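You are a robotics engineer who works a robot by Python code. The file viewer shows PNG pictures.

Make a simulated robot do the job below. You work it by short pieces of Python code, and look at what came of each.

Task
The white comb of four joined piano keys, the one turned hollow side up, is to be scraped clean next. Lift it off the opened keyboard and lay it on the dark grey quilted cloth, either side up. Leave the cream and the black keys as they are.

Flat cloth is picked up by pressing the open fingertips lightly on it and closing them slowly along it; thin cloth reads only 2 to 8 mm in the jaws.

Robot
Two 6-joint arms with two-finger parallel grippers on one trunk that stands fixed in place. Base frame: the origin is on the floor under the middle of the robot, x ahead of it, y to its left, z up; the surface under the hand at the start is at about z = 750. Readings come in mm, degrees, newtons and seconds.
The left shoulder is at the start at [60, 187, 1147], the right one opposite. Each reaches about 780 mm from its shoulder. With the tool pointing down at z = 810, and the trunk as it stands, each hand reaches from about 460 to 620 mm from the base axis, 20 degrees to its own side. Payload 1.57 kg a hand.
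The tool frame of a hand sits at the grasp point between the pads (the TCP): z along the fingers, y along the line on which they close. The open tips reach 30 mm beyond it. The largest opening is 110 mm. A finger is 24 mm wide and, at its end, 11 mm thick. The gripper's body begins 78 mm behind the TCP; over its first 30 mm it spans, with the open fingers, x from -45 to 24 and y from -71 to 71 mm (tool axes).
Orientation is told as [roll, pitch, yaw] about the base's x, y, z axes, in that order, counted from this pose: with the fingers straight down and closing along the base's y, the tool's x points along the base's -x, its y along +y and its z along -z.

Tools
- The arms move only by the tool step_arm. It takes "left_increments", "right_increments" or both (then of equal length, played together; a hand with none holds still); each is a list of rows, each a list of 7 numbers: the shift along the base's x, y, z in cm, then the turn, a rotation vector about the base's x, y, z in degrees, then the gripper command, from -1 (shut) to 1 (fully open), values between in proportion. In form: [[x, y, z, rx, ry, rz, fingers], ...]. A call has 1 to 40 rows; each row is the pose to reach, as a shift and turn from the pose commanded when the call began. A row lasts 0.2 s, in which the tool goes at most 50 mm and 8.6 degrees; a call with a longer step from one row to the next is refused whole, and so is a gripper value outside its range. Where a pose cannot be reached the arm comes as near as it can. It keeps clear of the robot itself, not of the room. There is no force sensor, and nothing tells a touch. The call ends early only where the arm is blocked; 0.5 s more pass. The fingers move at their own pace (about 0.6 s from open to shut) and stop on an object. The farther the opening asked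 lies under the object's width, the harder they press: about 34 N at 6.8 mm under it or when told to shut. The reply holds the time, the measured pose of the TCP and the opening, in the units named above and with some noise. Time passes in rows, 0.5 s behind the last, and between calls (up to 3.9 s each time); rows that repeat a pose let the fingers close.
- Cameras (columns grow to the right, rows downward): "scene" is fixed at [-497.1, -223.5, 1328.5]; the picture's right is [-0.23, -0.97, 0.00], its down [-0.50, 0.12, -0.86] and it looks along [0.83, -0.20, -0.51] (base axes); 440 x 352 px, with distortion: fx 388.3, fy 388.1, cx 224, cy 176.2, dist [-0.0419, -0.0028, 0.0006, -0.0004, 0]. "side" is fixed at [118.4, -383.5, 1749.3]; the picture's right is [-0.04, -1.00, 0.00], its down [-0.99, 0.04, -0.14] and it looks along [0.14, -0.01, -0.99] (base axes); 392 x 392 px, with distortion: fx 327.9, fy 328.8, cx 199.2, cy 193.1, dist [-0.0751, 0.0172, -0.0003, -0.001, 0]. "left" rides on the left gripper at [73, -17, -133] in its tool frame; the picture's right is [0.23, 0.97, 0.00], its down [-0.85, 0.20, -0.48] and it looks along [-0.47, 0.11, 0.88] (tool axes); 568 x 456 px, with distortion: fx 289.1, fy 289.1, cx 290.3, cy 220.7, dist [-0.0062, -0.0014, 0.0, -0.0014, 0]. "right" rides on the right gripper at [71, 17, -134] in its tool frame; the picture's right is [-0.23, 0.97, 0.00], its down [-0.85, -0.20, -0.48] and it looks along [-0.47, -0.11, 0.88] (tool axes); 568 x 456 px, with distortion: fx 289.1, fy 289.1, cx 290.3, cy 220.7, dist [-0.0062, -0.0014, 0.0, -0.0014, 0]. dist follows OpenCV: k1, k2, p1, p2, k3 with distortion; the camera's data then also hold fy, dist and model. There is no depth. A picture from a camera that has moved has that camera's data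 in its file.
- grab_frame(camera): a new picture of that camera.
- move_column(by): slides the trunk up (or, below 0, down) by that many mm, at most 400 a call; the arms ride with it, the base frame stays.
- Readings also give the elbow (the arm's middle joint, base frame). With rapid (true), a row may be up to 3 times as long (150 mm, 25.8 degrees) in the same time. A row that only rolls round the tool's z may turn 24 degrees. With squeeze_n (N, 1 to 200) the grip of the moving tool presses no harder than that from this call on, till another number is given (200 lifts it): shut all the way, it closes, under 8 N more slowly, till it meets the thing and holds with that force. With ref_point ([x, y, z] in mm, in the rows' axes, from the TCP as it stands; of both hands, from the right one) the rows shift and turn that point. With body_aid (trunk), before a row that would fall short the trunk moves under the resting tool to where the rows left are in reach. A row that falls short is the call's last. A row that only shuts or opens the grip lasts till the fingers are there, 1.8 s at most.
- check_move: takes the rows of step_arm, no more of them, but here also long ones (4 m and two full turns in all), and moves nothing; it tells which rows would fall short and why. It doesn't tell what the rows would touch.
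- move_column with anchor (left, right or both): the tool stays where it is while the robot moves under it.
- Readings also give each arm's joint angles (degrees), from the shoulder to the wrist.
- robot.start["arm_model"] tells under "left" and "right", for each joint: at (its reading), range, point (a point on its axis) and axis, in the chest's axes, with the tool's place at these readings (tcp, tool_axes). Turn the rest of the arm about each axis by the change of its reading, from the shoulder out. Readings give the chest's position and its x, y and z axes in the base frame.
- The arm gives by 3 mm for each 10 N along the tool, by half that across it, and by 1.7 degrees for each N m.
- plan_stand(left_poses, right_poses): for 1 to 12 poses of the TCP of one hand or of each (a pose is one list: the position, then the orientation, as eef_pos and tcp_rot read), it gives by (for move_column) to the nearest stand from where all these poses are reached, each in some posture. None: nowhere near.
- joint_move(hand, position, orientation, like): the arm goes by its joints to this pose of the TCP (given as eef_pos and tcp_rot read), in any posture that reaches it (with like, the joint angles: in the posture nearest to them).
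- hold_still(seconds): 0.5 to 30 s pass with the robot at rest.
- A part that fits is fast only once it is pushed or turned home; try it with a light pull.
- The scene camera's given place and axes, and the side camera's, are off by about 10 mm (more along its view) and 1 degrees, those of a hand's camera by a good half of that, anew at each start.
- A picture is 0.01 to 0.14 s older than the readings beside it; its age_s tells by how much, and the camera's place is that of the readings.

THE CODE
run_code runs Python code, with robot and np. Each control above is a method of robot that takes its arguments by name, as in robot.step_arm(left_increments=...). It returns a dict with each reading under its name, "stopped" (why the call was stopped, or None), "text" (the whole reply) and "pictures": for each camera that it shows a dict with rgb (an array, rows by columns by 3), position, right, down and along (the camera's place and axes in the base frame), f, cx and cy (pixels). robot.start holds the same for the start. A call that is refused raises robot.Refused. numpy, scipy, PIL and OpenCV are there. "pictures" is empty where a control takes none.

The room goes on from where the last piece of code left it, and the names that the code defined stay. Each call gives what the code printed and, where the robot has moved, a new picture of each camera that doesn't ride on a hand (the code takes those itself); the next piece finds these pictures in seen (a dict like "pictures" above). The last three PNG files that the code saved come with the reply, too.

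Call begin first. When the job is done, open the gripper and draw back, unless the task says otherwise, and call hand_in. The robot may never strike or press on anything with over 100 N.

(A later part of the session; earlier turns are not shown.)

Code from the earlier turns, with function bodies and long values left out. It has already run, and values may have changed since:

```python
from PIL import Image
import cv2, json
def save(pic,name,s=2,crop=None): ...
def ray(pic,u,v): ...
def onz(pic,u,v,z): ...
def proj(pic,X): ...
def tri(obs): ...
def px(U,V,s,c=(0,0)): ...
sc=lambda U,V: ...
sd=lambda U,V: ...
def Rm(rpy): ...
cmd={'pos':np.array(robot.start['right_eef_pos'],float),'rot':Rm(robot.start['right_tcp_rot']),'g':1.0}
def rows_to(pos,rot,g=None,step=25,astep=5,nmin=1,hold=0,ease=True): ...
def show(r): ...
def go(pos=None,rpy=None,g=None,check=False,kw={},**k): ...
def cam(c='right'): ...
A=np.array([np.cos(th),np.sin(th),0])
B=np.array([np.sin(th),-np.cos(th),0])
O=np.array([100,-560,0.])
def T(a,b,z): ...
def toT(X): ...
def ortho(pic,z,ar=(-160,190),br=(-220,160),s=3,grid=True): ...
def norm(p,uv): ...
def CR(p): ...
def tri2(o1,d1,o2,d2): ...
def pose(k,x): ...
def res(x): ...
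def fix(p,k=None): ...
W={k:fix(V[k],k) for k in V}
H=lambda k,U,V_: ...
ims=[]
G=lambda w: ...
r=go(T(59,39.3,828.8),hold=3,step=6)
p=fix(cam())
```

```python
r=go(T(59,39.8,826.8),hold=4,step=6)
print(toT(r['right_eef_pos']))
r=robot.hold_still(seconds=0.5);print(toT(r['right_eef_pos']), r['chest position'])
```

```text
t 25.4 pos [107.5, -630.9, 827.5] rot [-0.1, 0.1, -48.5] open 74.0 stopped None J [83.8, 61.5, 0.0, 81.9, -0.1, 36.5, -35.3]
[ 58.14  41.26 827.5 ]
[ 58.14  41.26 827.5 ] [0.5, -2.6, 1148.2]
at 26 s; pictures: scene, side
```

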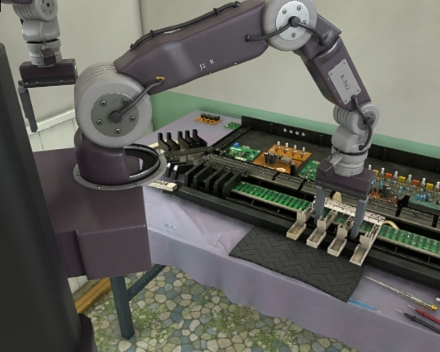

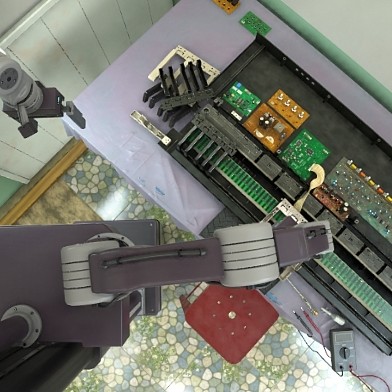

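```python
r=robot.step_arm(right_increments=[[0,0,0,0,0,0,-1]]*6,squeeze_n=10);cmd['g']=-1;show(r)
p=fix(cam());W['k']=p
save(p,'k.png',2)
```

```text
t 28.5 pos [107.4, -630.8, 827.4] rot [0.0, -0.1, -48.5] open 57.7 stopped None J [83.9, 61.4, 0.0, 82.2, 0.2, 36.1, -35.6]
at 29 s; pictures: scene, side, k.png
```

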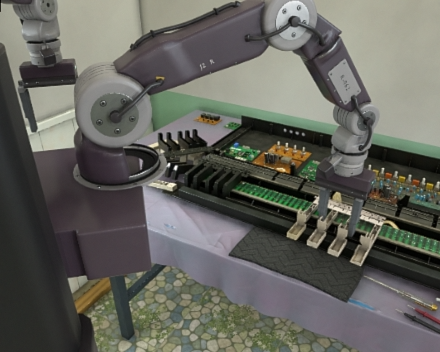

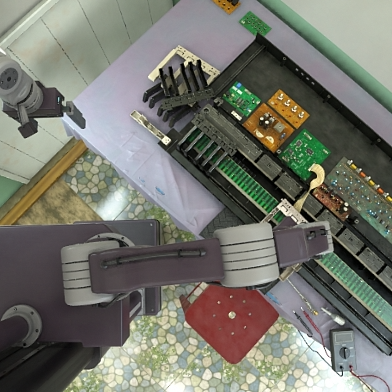

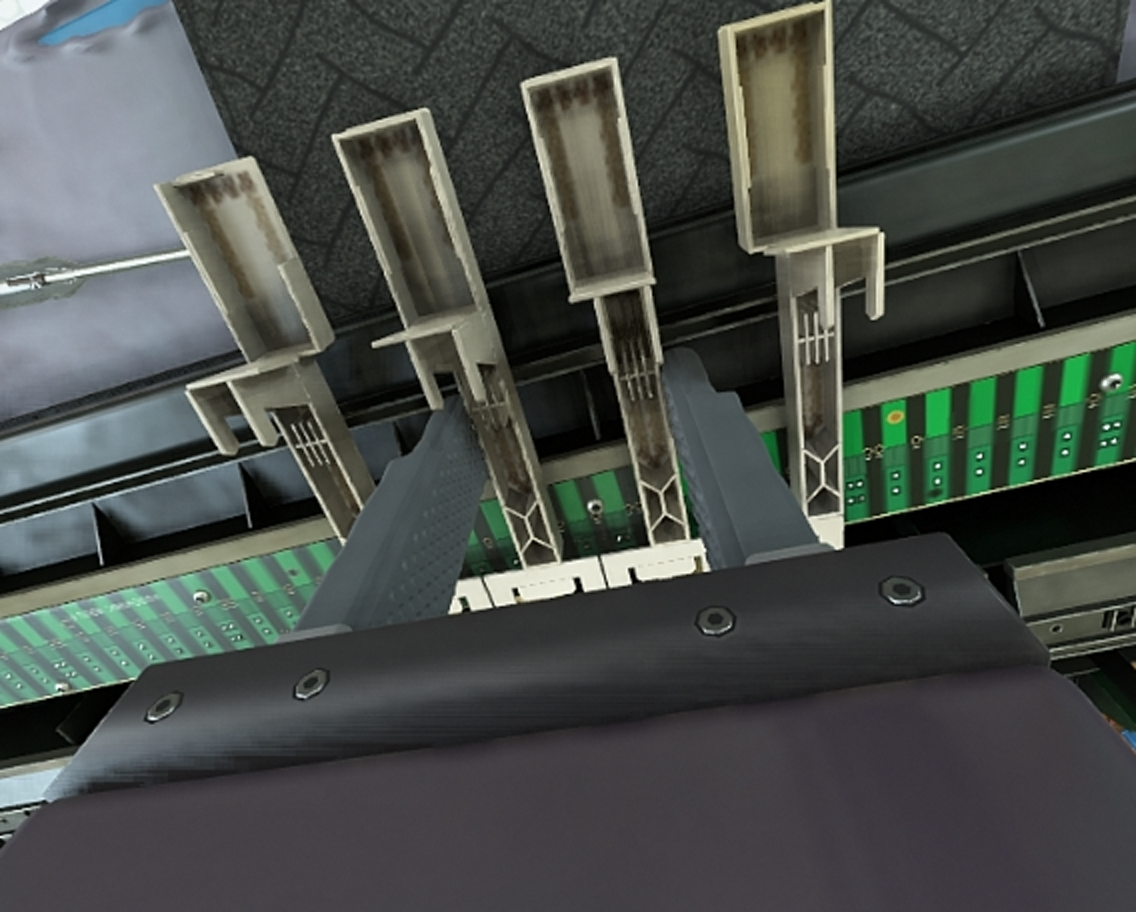

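```python
r=go(T(59,39.8,843),hold=2,step=3)
p=fix(cam());W['l']=p
save(p,'l.png',2)
save(cam('scene'),'sc.png',6,(220,160,410,320))
```

```text
t 30.4 pos [108.7, -629.9, 843.5] rot [0.0, -0.1, -48.5] open 57.7 stopped None J [83.8, 58.8, 0.0, 83.3, 0.2, 37.6, -35.5]
at 30 s; pictures: scene, side, l.png, sc.png
```

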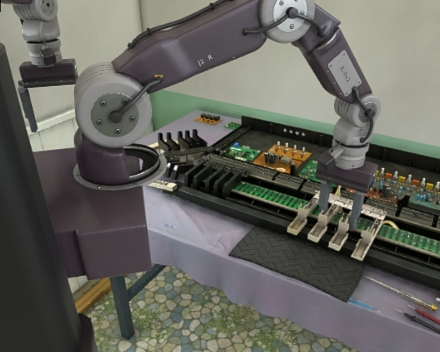

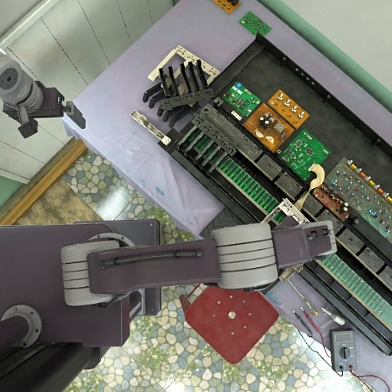

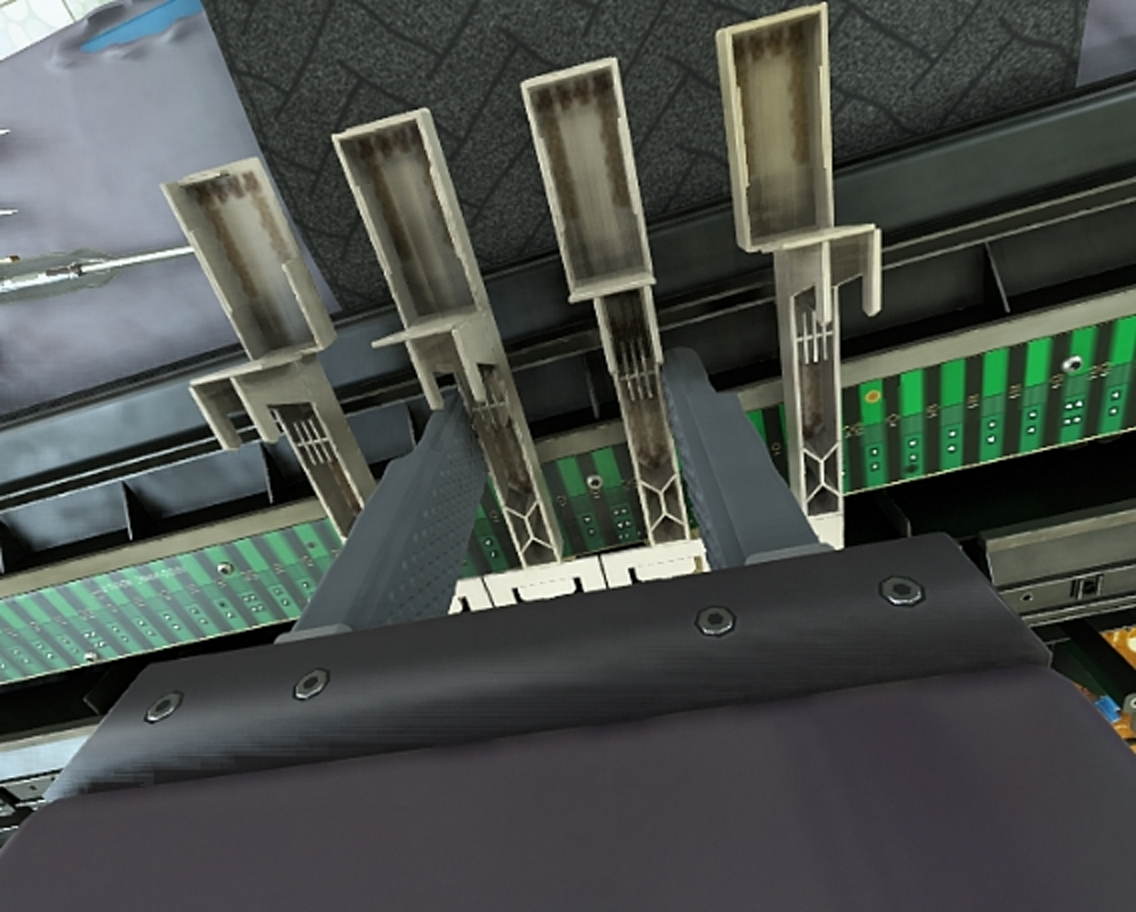

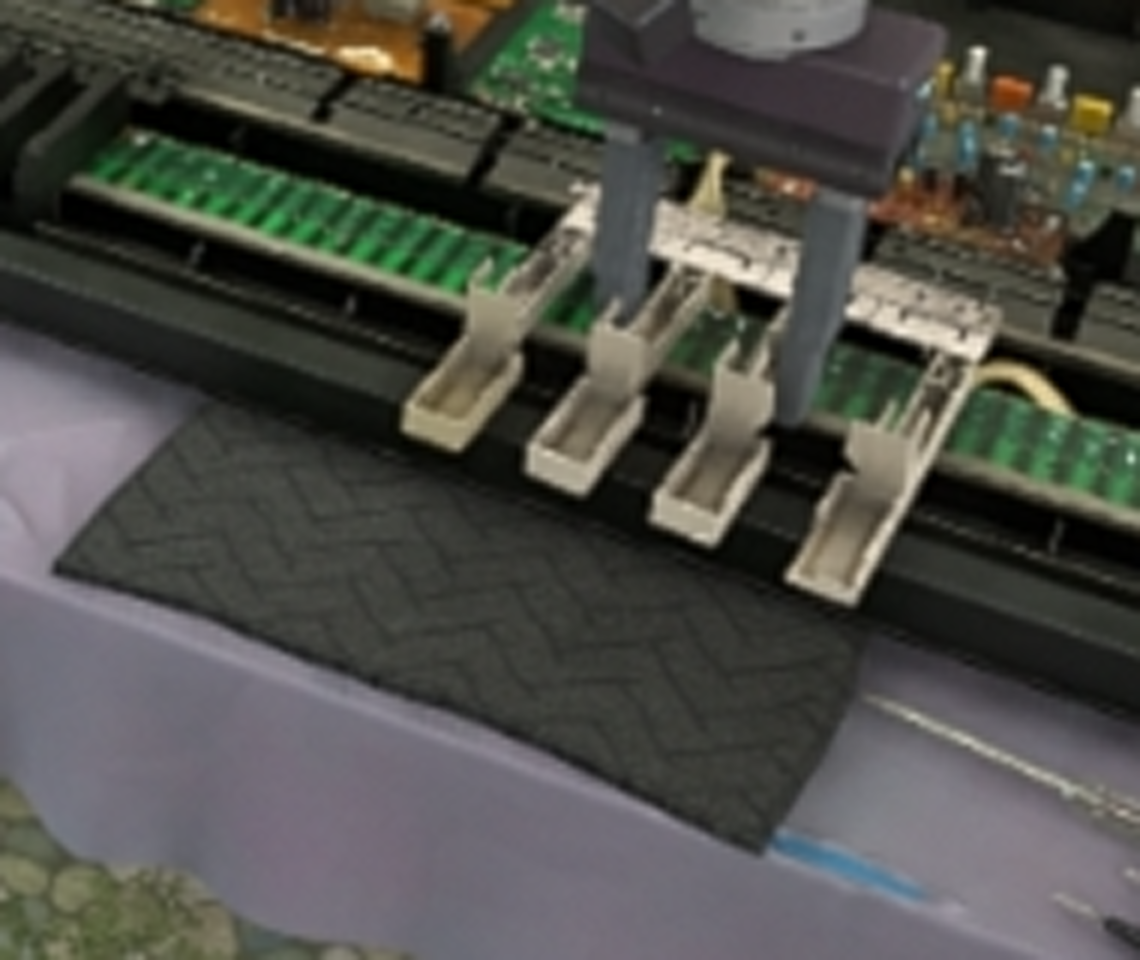

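```python
ph=np.radians(3.75); N=np.cos(ph)*A-np.sin(ph)*B; E=np.sin(ph)*A+np.cos(ph)*B
W0=T(17.5-0.066*26,-26,0)
def Kp(d,e,z): return W0-d*N+e*E+np.array([0,0,z])   # d: distance in front of wall
def toK(X): X=np.array(X)-W0; return np.array([-X@N,X@E,X[2]])
go(T(59,39.8,870),step=8)
go(Kp(92,0,865),step=14,hold=1)
go(Kp(92,0,865),[0,0,45.15],check=True)
go(Kp(90,0,786),[0,0,45.15],check=True)
```

```text
t 31.6 pos [107.4, -631.4, 870.9] rot [0.0, -0.1, -48.5] open 57.7 stopped None J [84.0, 54.9, 0.0, 84.1, 0.2, 40.7, -35.7]
t 34.2 pos [66.0, -489.7, 866.0] rot [0.0, -0.2, -48.5] open 57.7 stopped None J [89.2, 39.4, 0.0, 126.9, 0.8, 13.3, -41.5]
every row is in reach
every row is in reach
at 34 s; pictures: scene, side
```

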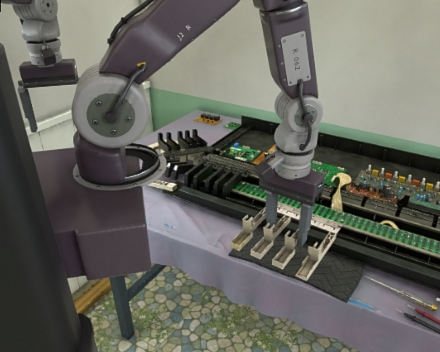

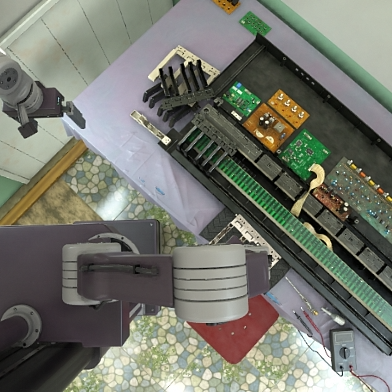

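```python
r=robot.move_column(by=-100,anchor='right');show(r);print(r['left_eef_pos'],r['chest position'])
print(toK(r['right_eef_pos']))
r=go(Kp(92,0,865),[0,0,45.15],astep=4,hold=2)
print(toK(r['right_eef_pos']))
p=fix(cam());W['m']=p
save(p,'m.png',2)
```

```text
t 36.5 pos [65.6, -489.6, 866.0] rot [0.0, -0.1, -48.5] open 57.7 stopped None J [89.3, 21.0, 0.0, 125.7, 0.3, 33.0, -41.1]
[403.0, -47.3, 910.7] [-0.1, -1.9, 1046.1]
[ 91.49  -0.74 866.  ]
t 41.8 pos [65.5, -490.0, 865.6] rot [0.0, -0.3, 44.9] open 57.7 stopped None J [89.3, 21.4, 0.0, 125.1, 0.3, 33.7, -134.4]
[ 91.28  -0.38 865.6 ]
at 42 s; pictures: scene, side, m.png
```

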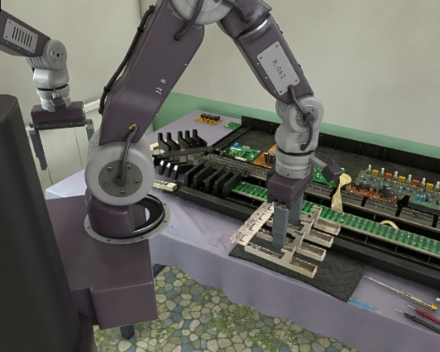

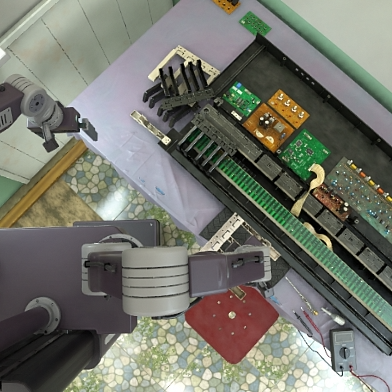

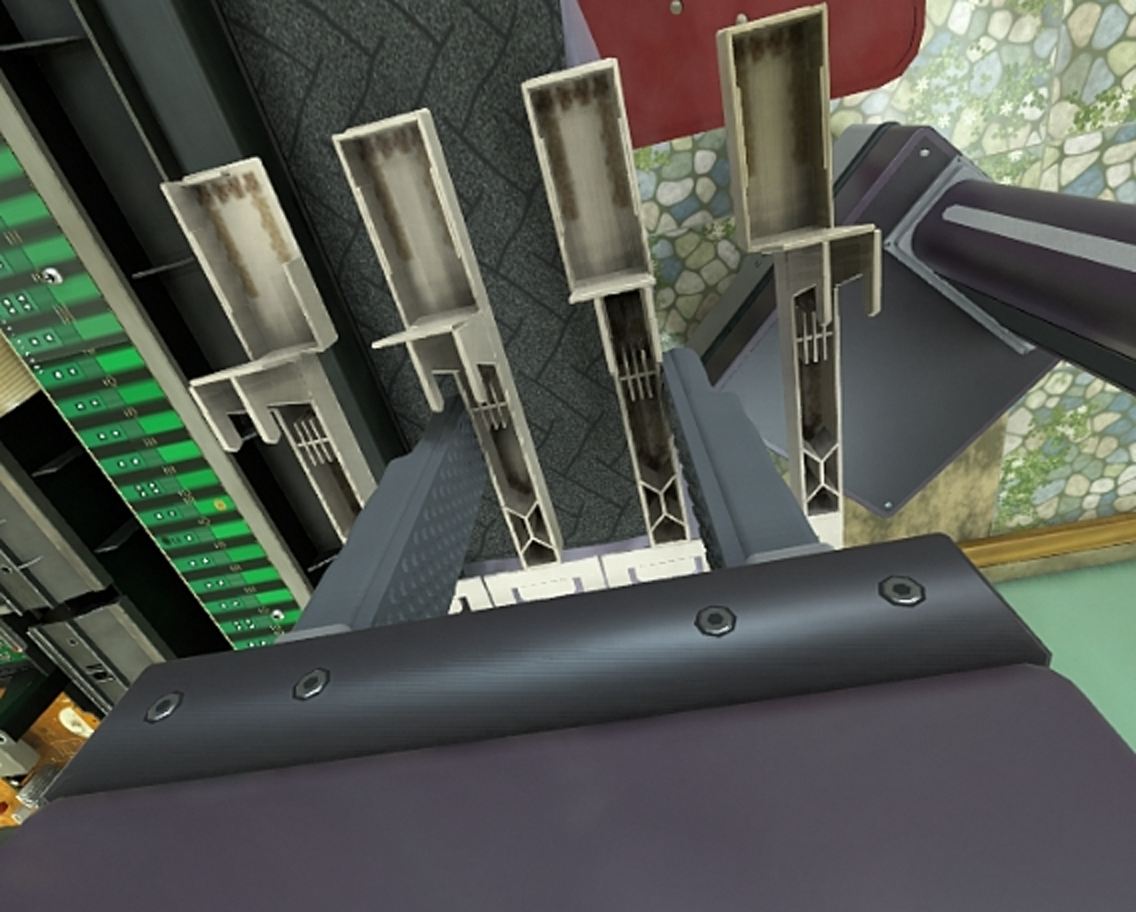

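```python
def orthoK(pic,z,ar=(-180,40),br=(-140,160),s=4,**k):
    global O,A,B
    sv=(O,A,B);O,A,B=W0,N,E
    try: return ortho(pic,z,ar,br,s,**k)
    finally: O,A,B=sv
r=go(Kp(92,0,820),step=8,hold=3)
print(toK(r['right_eef_pos']))
p=fix(cam());W['n']=p;print(toK(p['position']))
zt=r['right_eef_pos'][2]
save(p,'n.png',2)
Image.fromarray(orthoK(p,754)).save('o1.png')
Image.fromarray(orthoK(p,zt-20.4-2)).save('o2.png')
```

```text
t 43.7 pos [63.6, -488.7, 820.0] rot [0.1, -0.2, 44.9] open 57.7 stopped None J [89.3, 29.2, 0.0, 126.8, 0.4, 24.2, -134.5]
[ 93.54   0.03 820.  ]
[113.36  75.92 953.36]
at 44 s; pictures: scene, side, n.png, o1.png, o2.png
```

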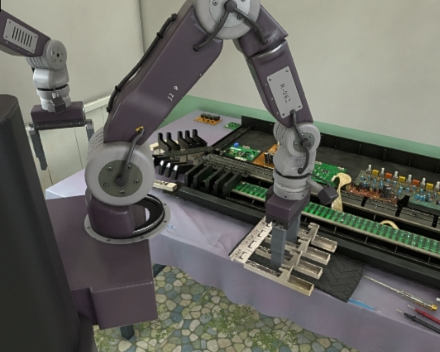

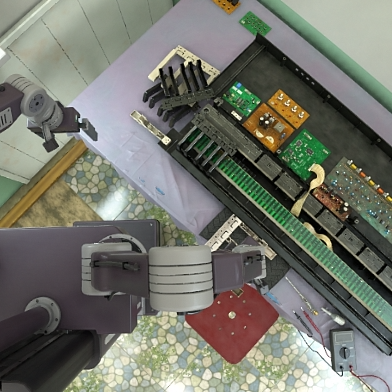

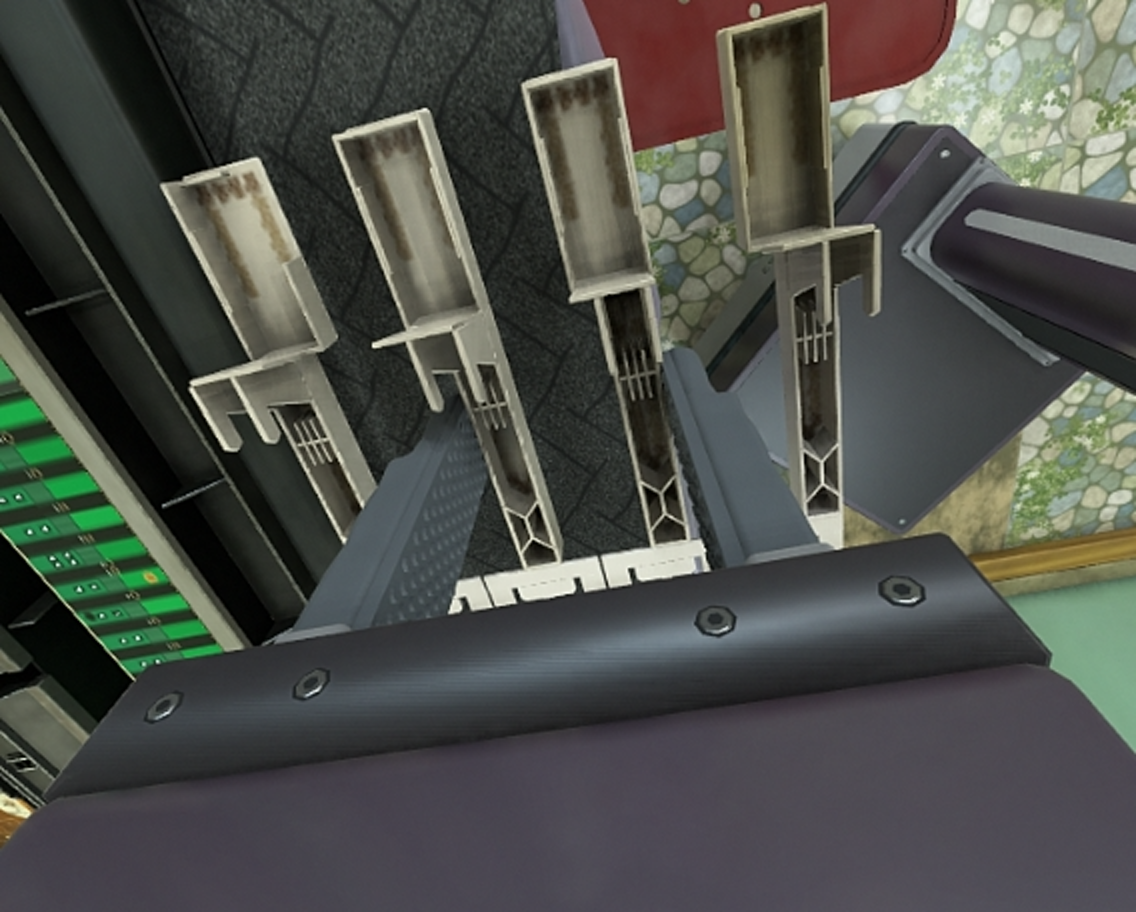

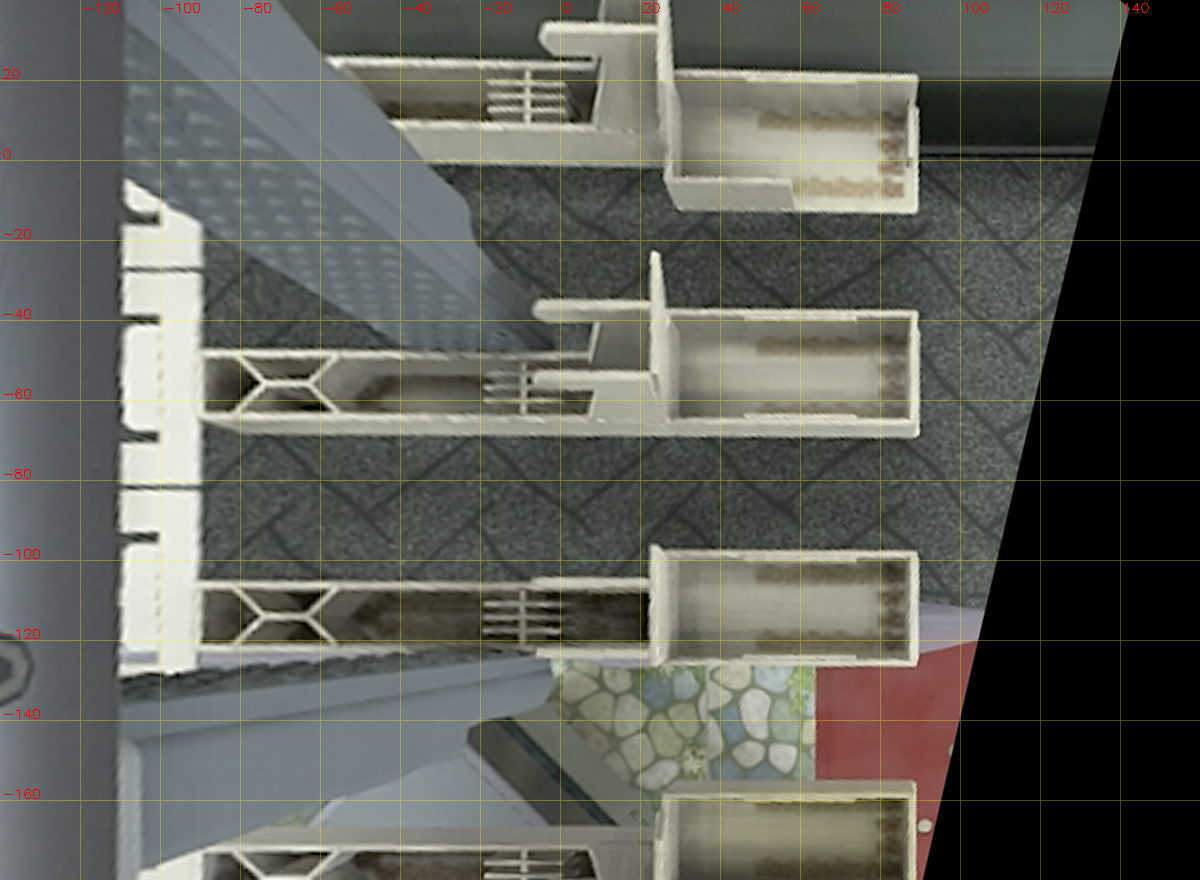

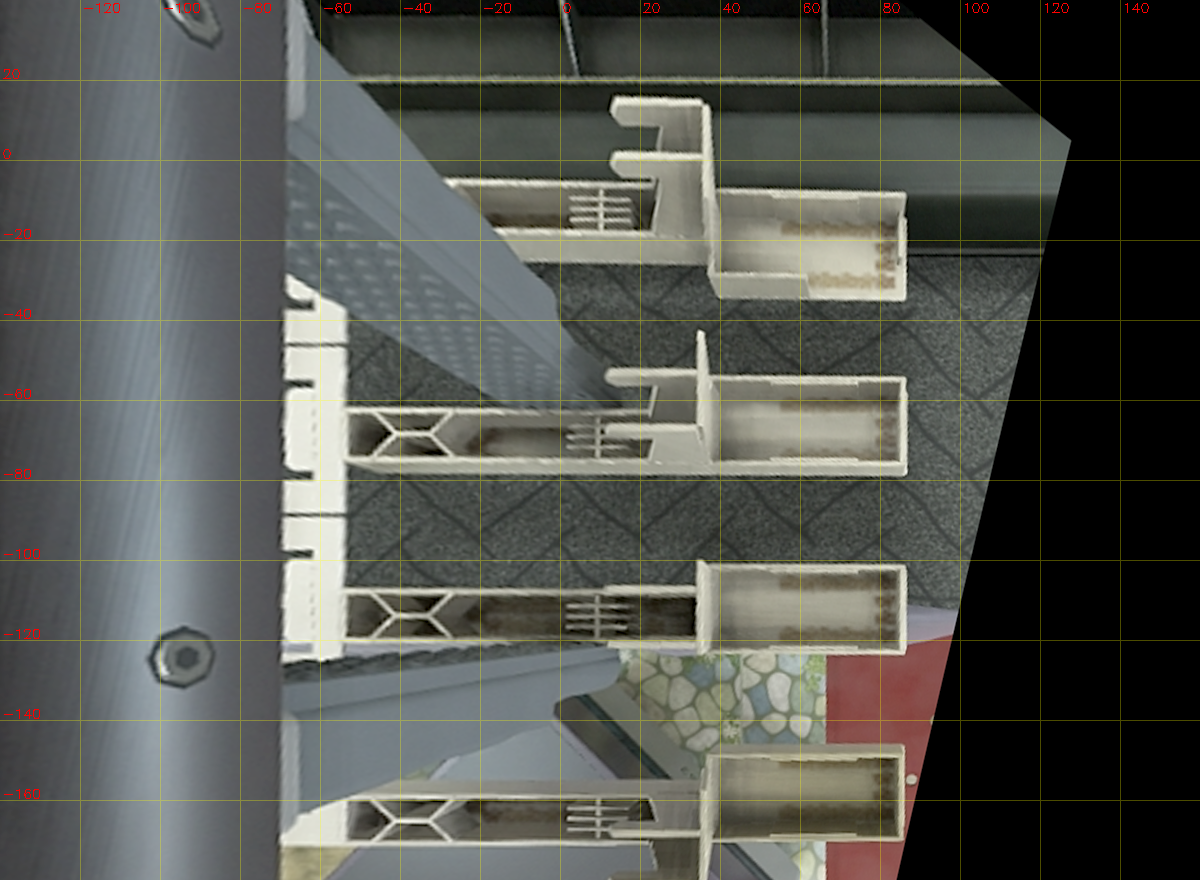

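```python
r=go(Kp(91,0,795),step=5,hold=3)
print(toK(r['right_eef_pos']))
p=fix(cam());W['o']=p
zt=r['right_eef_pos'][2]
Image.fromarray(orthoK(p,754)).save('o1.png')
Image.fromarray(orthoK(p,zt-20.4-1)).save('o2.png')
save(cam('scene'),'sc.png',6,(210,180,400,320))
```

```text
t 45.6 pos [63.7, -489.2, 795.7] rot [0.1, -0.2, 44.9] open 57.7 stopped None J [89.2, 33.8, 0.0, 126.7, 0.4, 19.7, -134.4]
[ 93.12   0.32 795.7 ]
at 46 s; pictures: scene, side, o1.png, o2.png, sc.png
```

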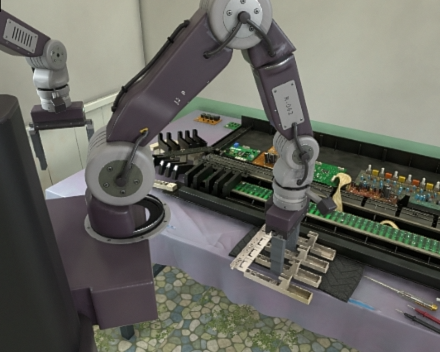

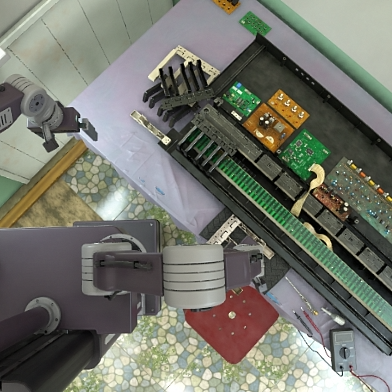

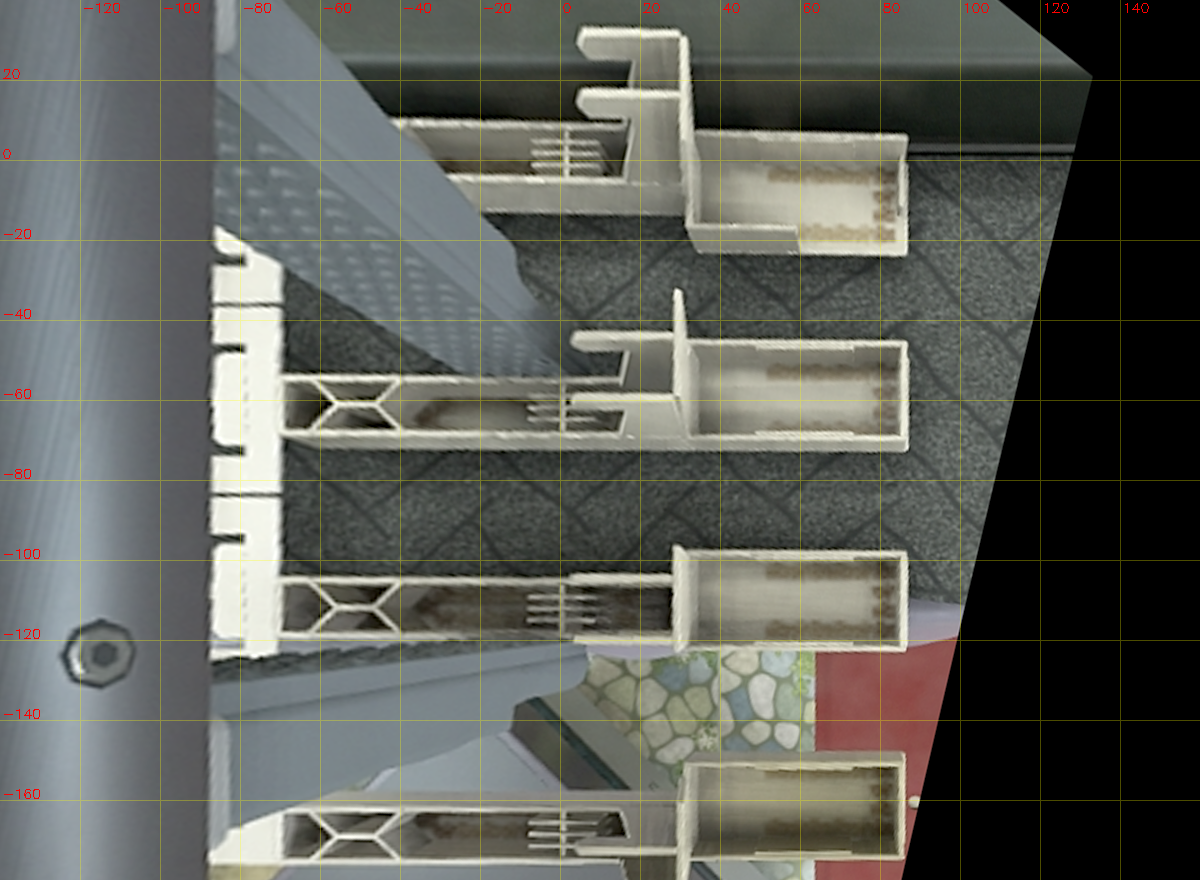

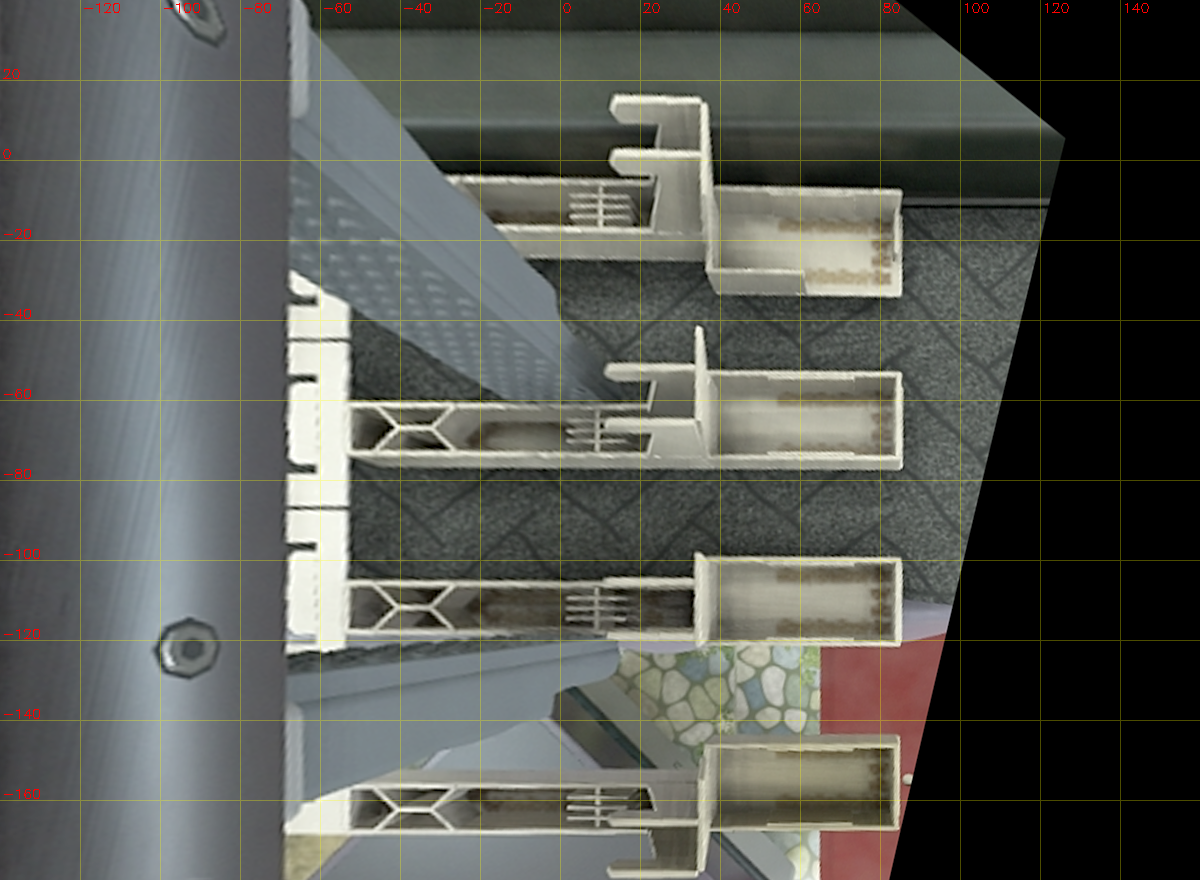

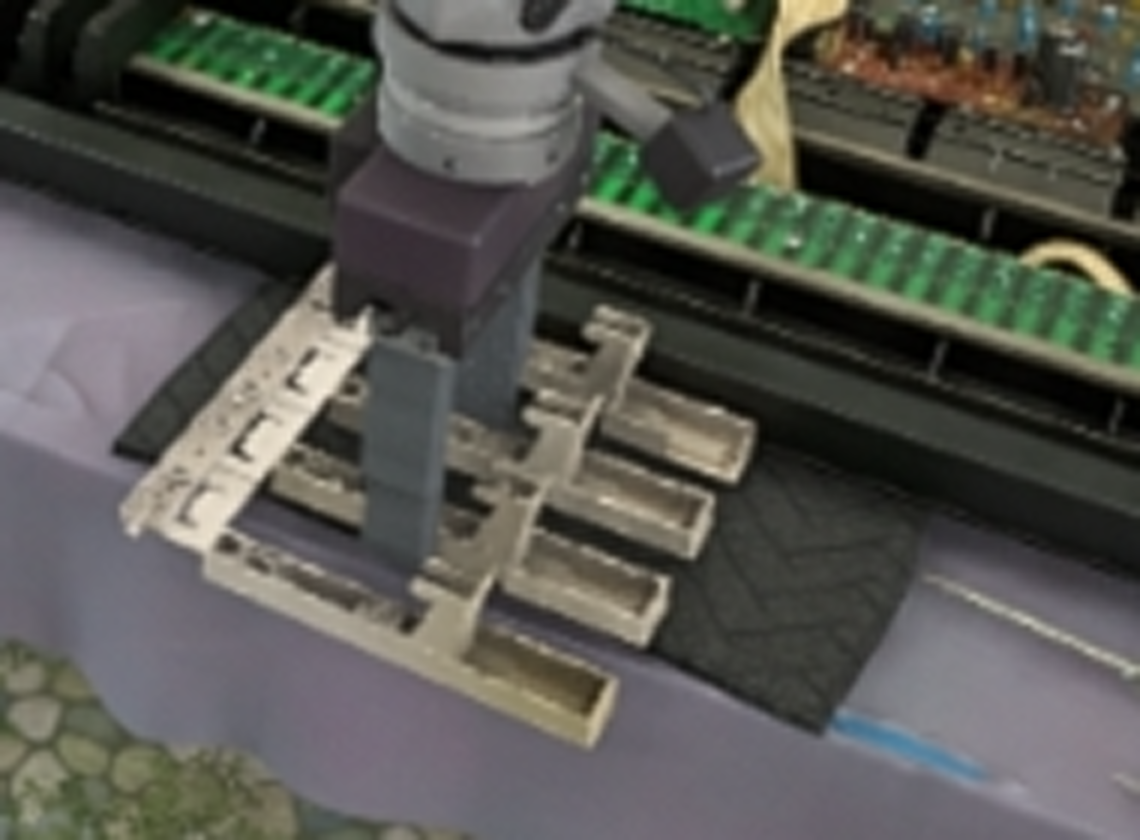

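```python
r=go(Kp(88.7,0,790),step=2,hold=3)
print(toK(r['right_eef_pos']))
p=fix(cam());W['p']=p
zt=r['right_eef_pos'][2]
Image.fromarray(orthoK(p,754)).save('o1.png')
save(p,'p.png',2)
```

```text
t 46.9 pos [66.7, -492.5, 791.5] rot [0.1, -0.2, 44.9] open 57.7 stopped None J [88.8, 35.1, 0.0, 125.9, 0.5, 19.2, -134.1]
[ 88.66   0.54 791.5 ]
at 47 s; pictures: scene, side, o1.png, p.png
```

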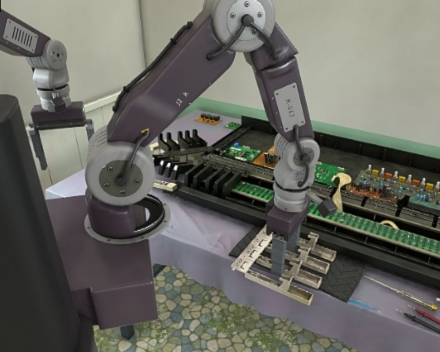

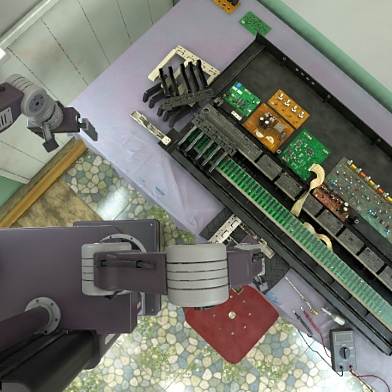

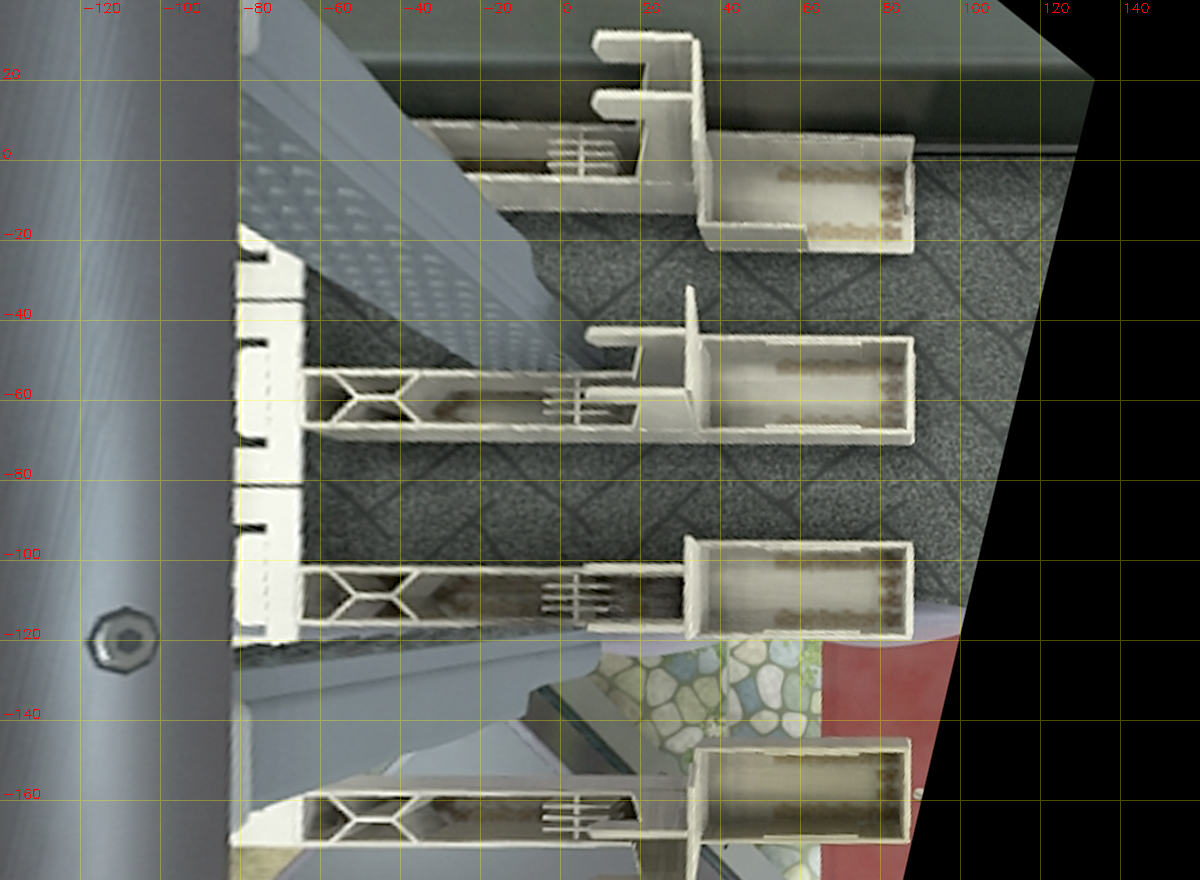

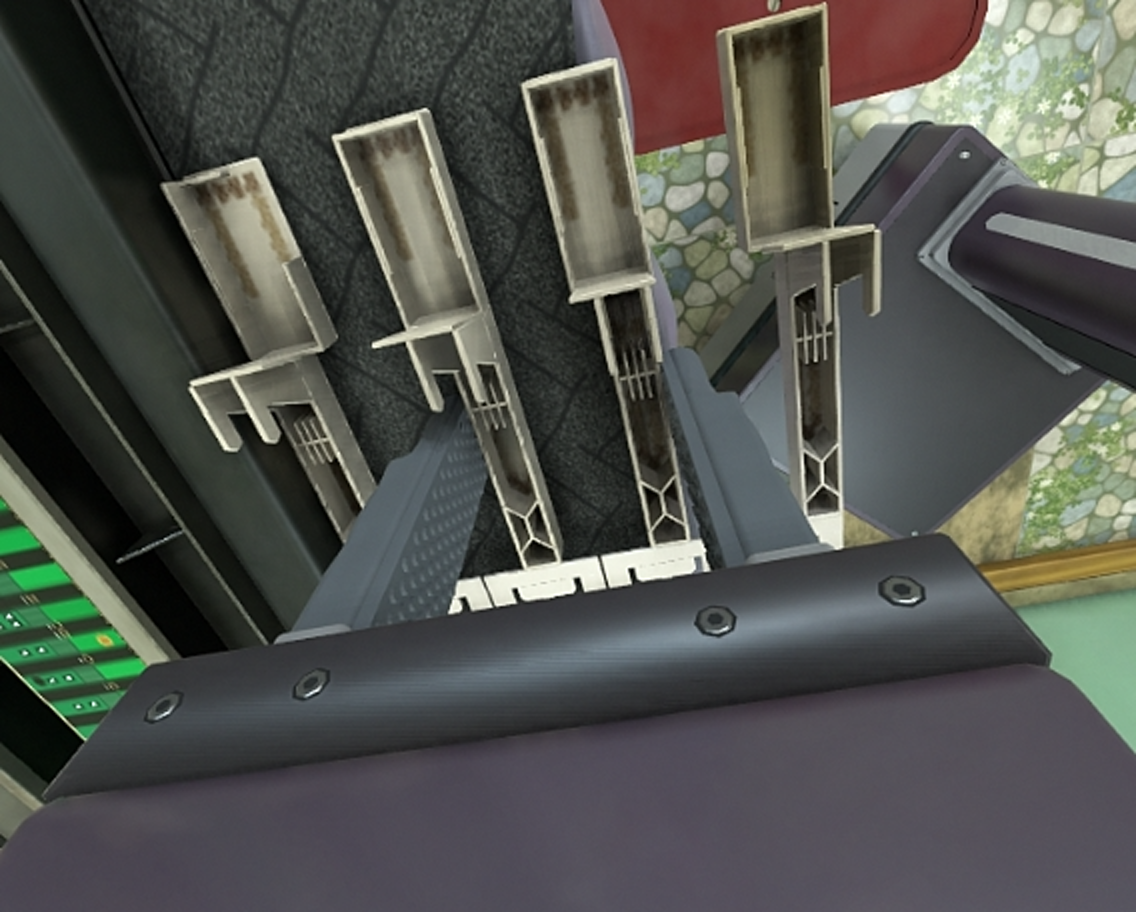

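```python
def shift(p,q,box):
    x0,y0,x1,y1=box
    up=lambda im:cv2.resize(cv2.cvtColor(im,cv2.COLOR_RGB2GRAY),None,fx=4,fy=4,interpolation=cv2.INTER_CUBIC)
    a=up(p['rgb']);b=up(q['rgb'])
    t=a[y0*2:y1*2,x0*2:x1*2];m=32
    rr=cv2.matchTemplate(b[y0*2-m:y1*2+m,x0*2-m:x1*2+m],t,cv2.TM_CCOEFF_NORMED)
    _,v,_,l=cv2.minMaxLoc(rr);return ((l[0]-m)/2,(l[1]-m)/2,round(v,2))
boxes={'k4':(150,150,280,230),'k4hook':(180,360,290,455),'k3':(325,100,440,170),'k2':(515,50,625,110),'k1':(715,20,835,80),'sp':(520,520,690,570)}
print('flat ref',{k:shift(W['p'],W['k'],b) for k,b in boxes.items()})
for z in (787.5,785.5):
    r=go(Kp(89.9,0,z),step=2,hold=3)
    print(toK(r['right_eef_pos']))
    p=fix(cam())
    print({k:shift(W['p'],p,b) for k,b in boxes.items()})
save(p,'p.png',2)
```

```text
flat ref {'k4': (-6.0, -0.5, 0.33), 'k4hook': (-4.0, 3.0, 0.79), 'k3': (-0.5, -1.0, 0.91), 'k2': (-1.0, -0.5, 0.94), 'k1': (2.5, -2.5, 0.9), 'sp': (-0.5, 0.0, 0.98)}
t 48.0 pos [65.9, -490.9, 788.5] rot [0.1, -0.2, 44.9] open 57.7 stopped None J [89.0, 35.4, 0.0, 126.2, 0.5, 18.6, -134.3]
[ 90.36  -0.03 788.5 ]
{'k4': (-1.5, 0.0, 0.99), 'k4hook': (-0.5, 1.0, 0.99), 'k3': (0.0, 0.0, 0.99), 'k2': (0.0, 0.0, 0.98), 'k1': (0.0, 0.0, 1.0), 'sp': (0.0, 0.0, 1.0)}
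t 48.9 pos [65.2, -492.1, 786.9] rot [0.1, -0.2, 44.9] open 57.7 stopped None J [88.9, 35.8, 0.0, 126.2, 0.4, 18.2, -134.2]
[ 90.01   1.32 786.9 ]
{'k4': (-5.0, 0.0, 0.98), 'k4hook': (-2.5, 3.5, 0.97), 'k3': (0.0, 0.0, 0.99), 'k2': (0.0, 0.0, 0.98), 'k1': (1.0, -1.0, 0.98), 'sp': (0.0, 0.0, 1.0)}
at 49 s; pictures: scene, side, p.png
```

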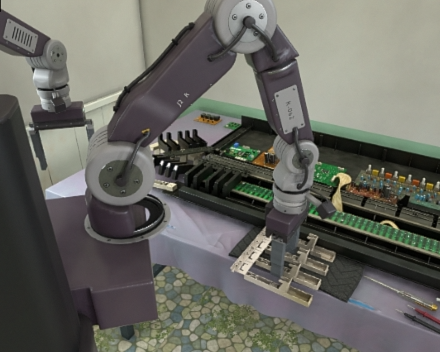

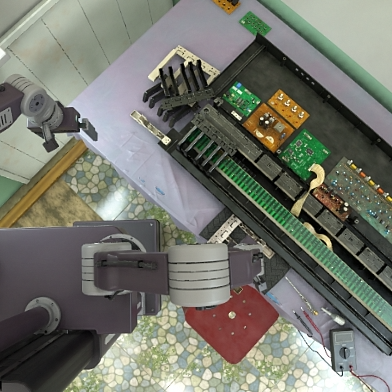

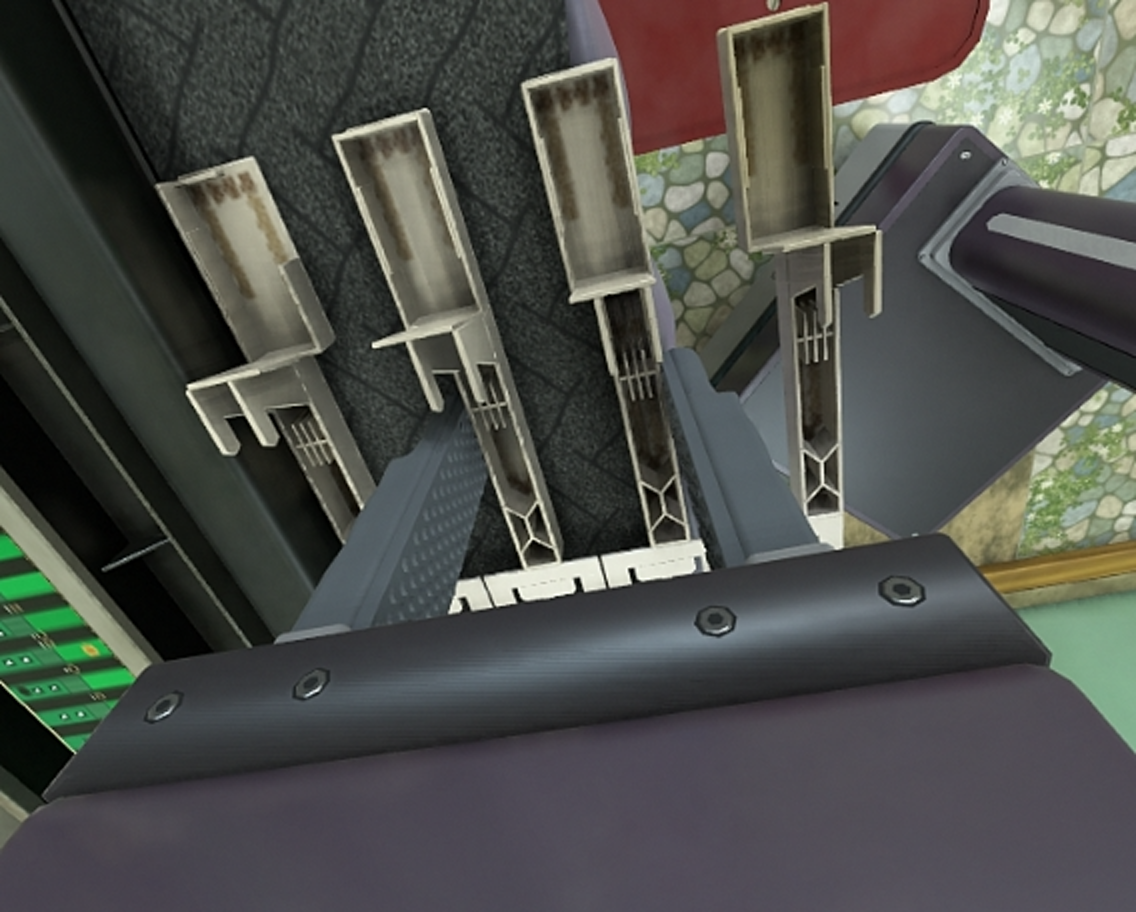

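```python
r=go(Kp(89.9,0,784.5),step=2,hold=3)
print(toK(r['right_eef_pos']))
p=fix(cam());print({k:shift(W['p'],p,b) for k,b in boxes.items()})
rows=[[0,0,0,0,0,0,G(w)] for w in (56,58,60,62,64,66,68,70,70,70)]
r=robot.step_arm(right_increments=rows);cmd['g']=G(70);show(r)
r=robot.hold_still(seconds=1.5);print(toK(r['right_eef_pos']))
p=fix(cam());print({k:shift(W['p'],p,b) for k,b in boxes.items()})
W['q']=p
save(p,'p.png',2)
save(cam('scene'),'sc.png',6,(210,180,400,320))
```

```text
t 49.8 pos [66.4, -492.2, 786.4] rot [0.1, -0.3, 45.3] open 57.7 stopped None J [88.9, 35.9, 0.0, 126.2, 0.2, 18.0, -134.4]
[ 89.09   0.54 786.4 ]
{'k4': (-6.5, 0.0, 0.98), 'k4hook': (-3.0, 4.5, 0.97), 'k3': (0.0, 0.0, 0.99), 'k2': (0.0, 0.0, 0.99), 'k1': (1.5, -1.0, 0.98), 'sp': (0.0, 0.0, 1.0)}
t 52.8 pos [65.3, -491.6, 785.1] rot [0.0, -0.4, 45.2] open 75.6 stopped None J [89.0, 36.1, 0.0, 126.3, 0.8, 17.7, -135.0]
[ 90.5    0.54 786.  ]
{'k4': (-9.5, 0.0, 0.97), 'k4hook': (-5.0, 5.5, 0.95), 'k3': (-3.0, 0.0, 0.98), 'k2': (-2.0, 0.0, 0.98), 'k1': (-1.0, 0.0, 0.99), 'sp': (-1.5, -0.5, 0.99)}
at 54 s; pictures: scene, side, p.png, sc.png
```

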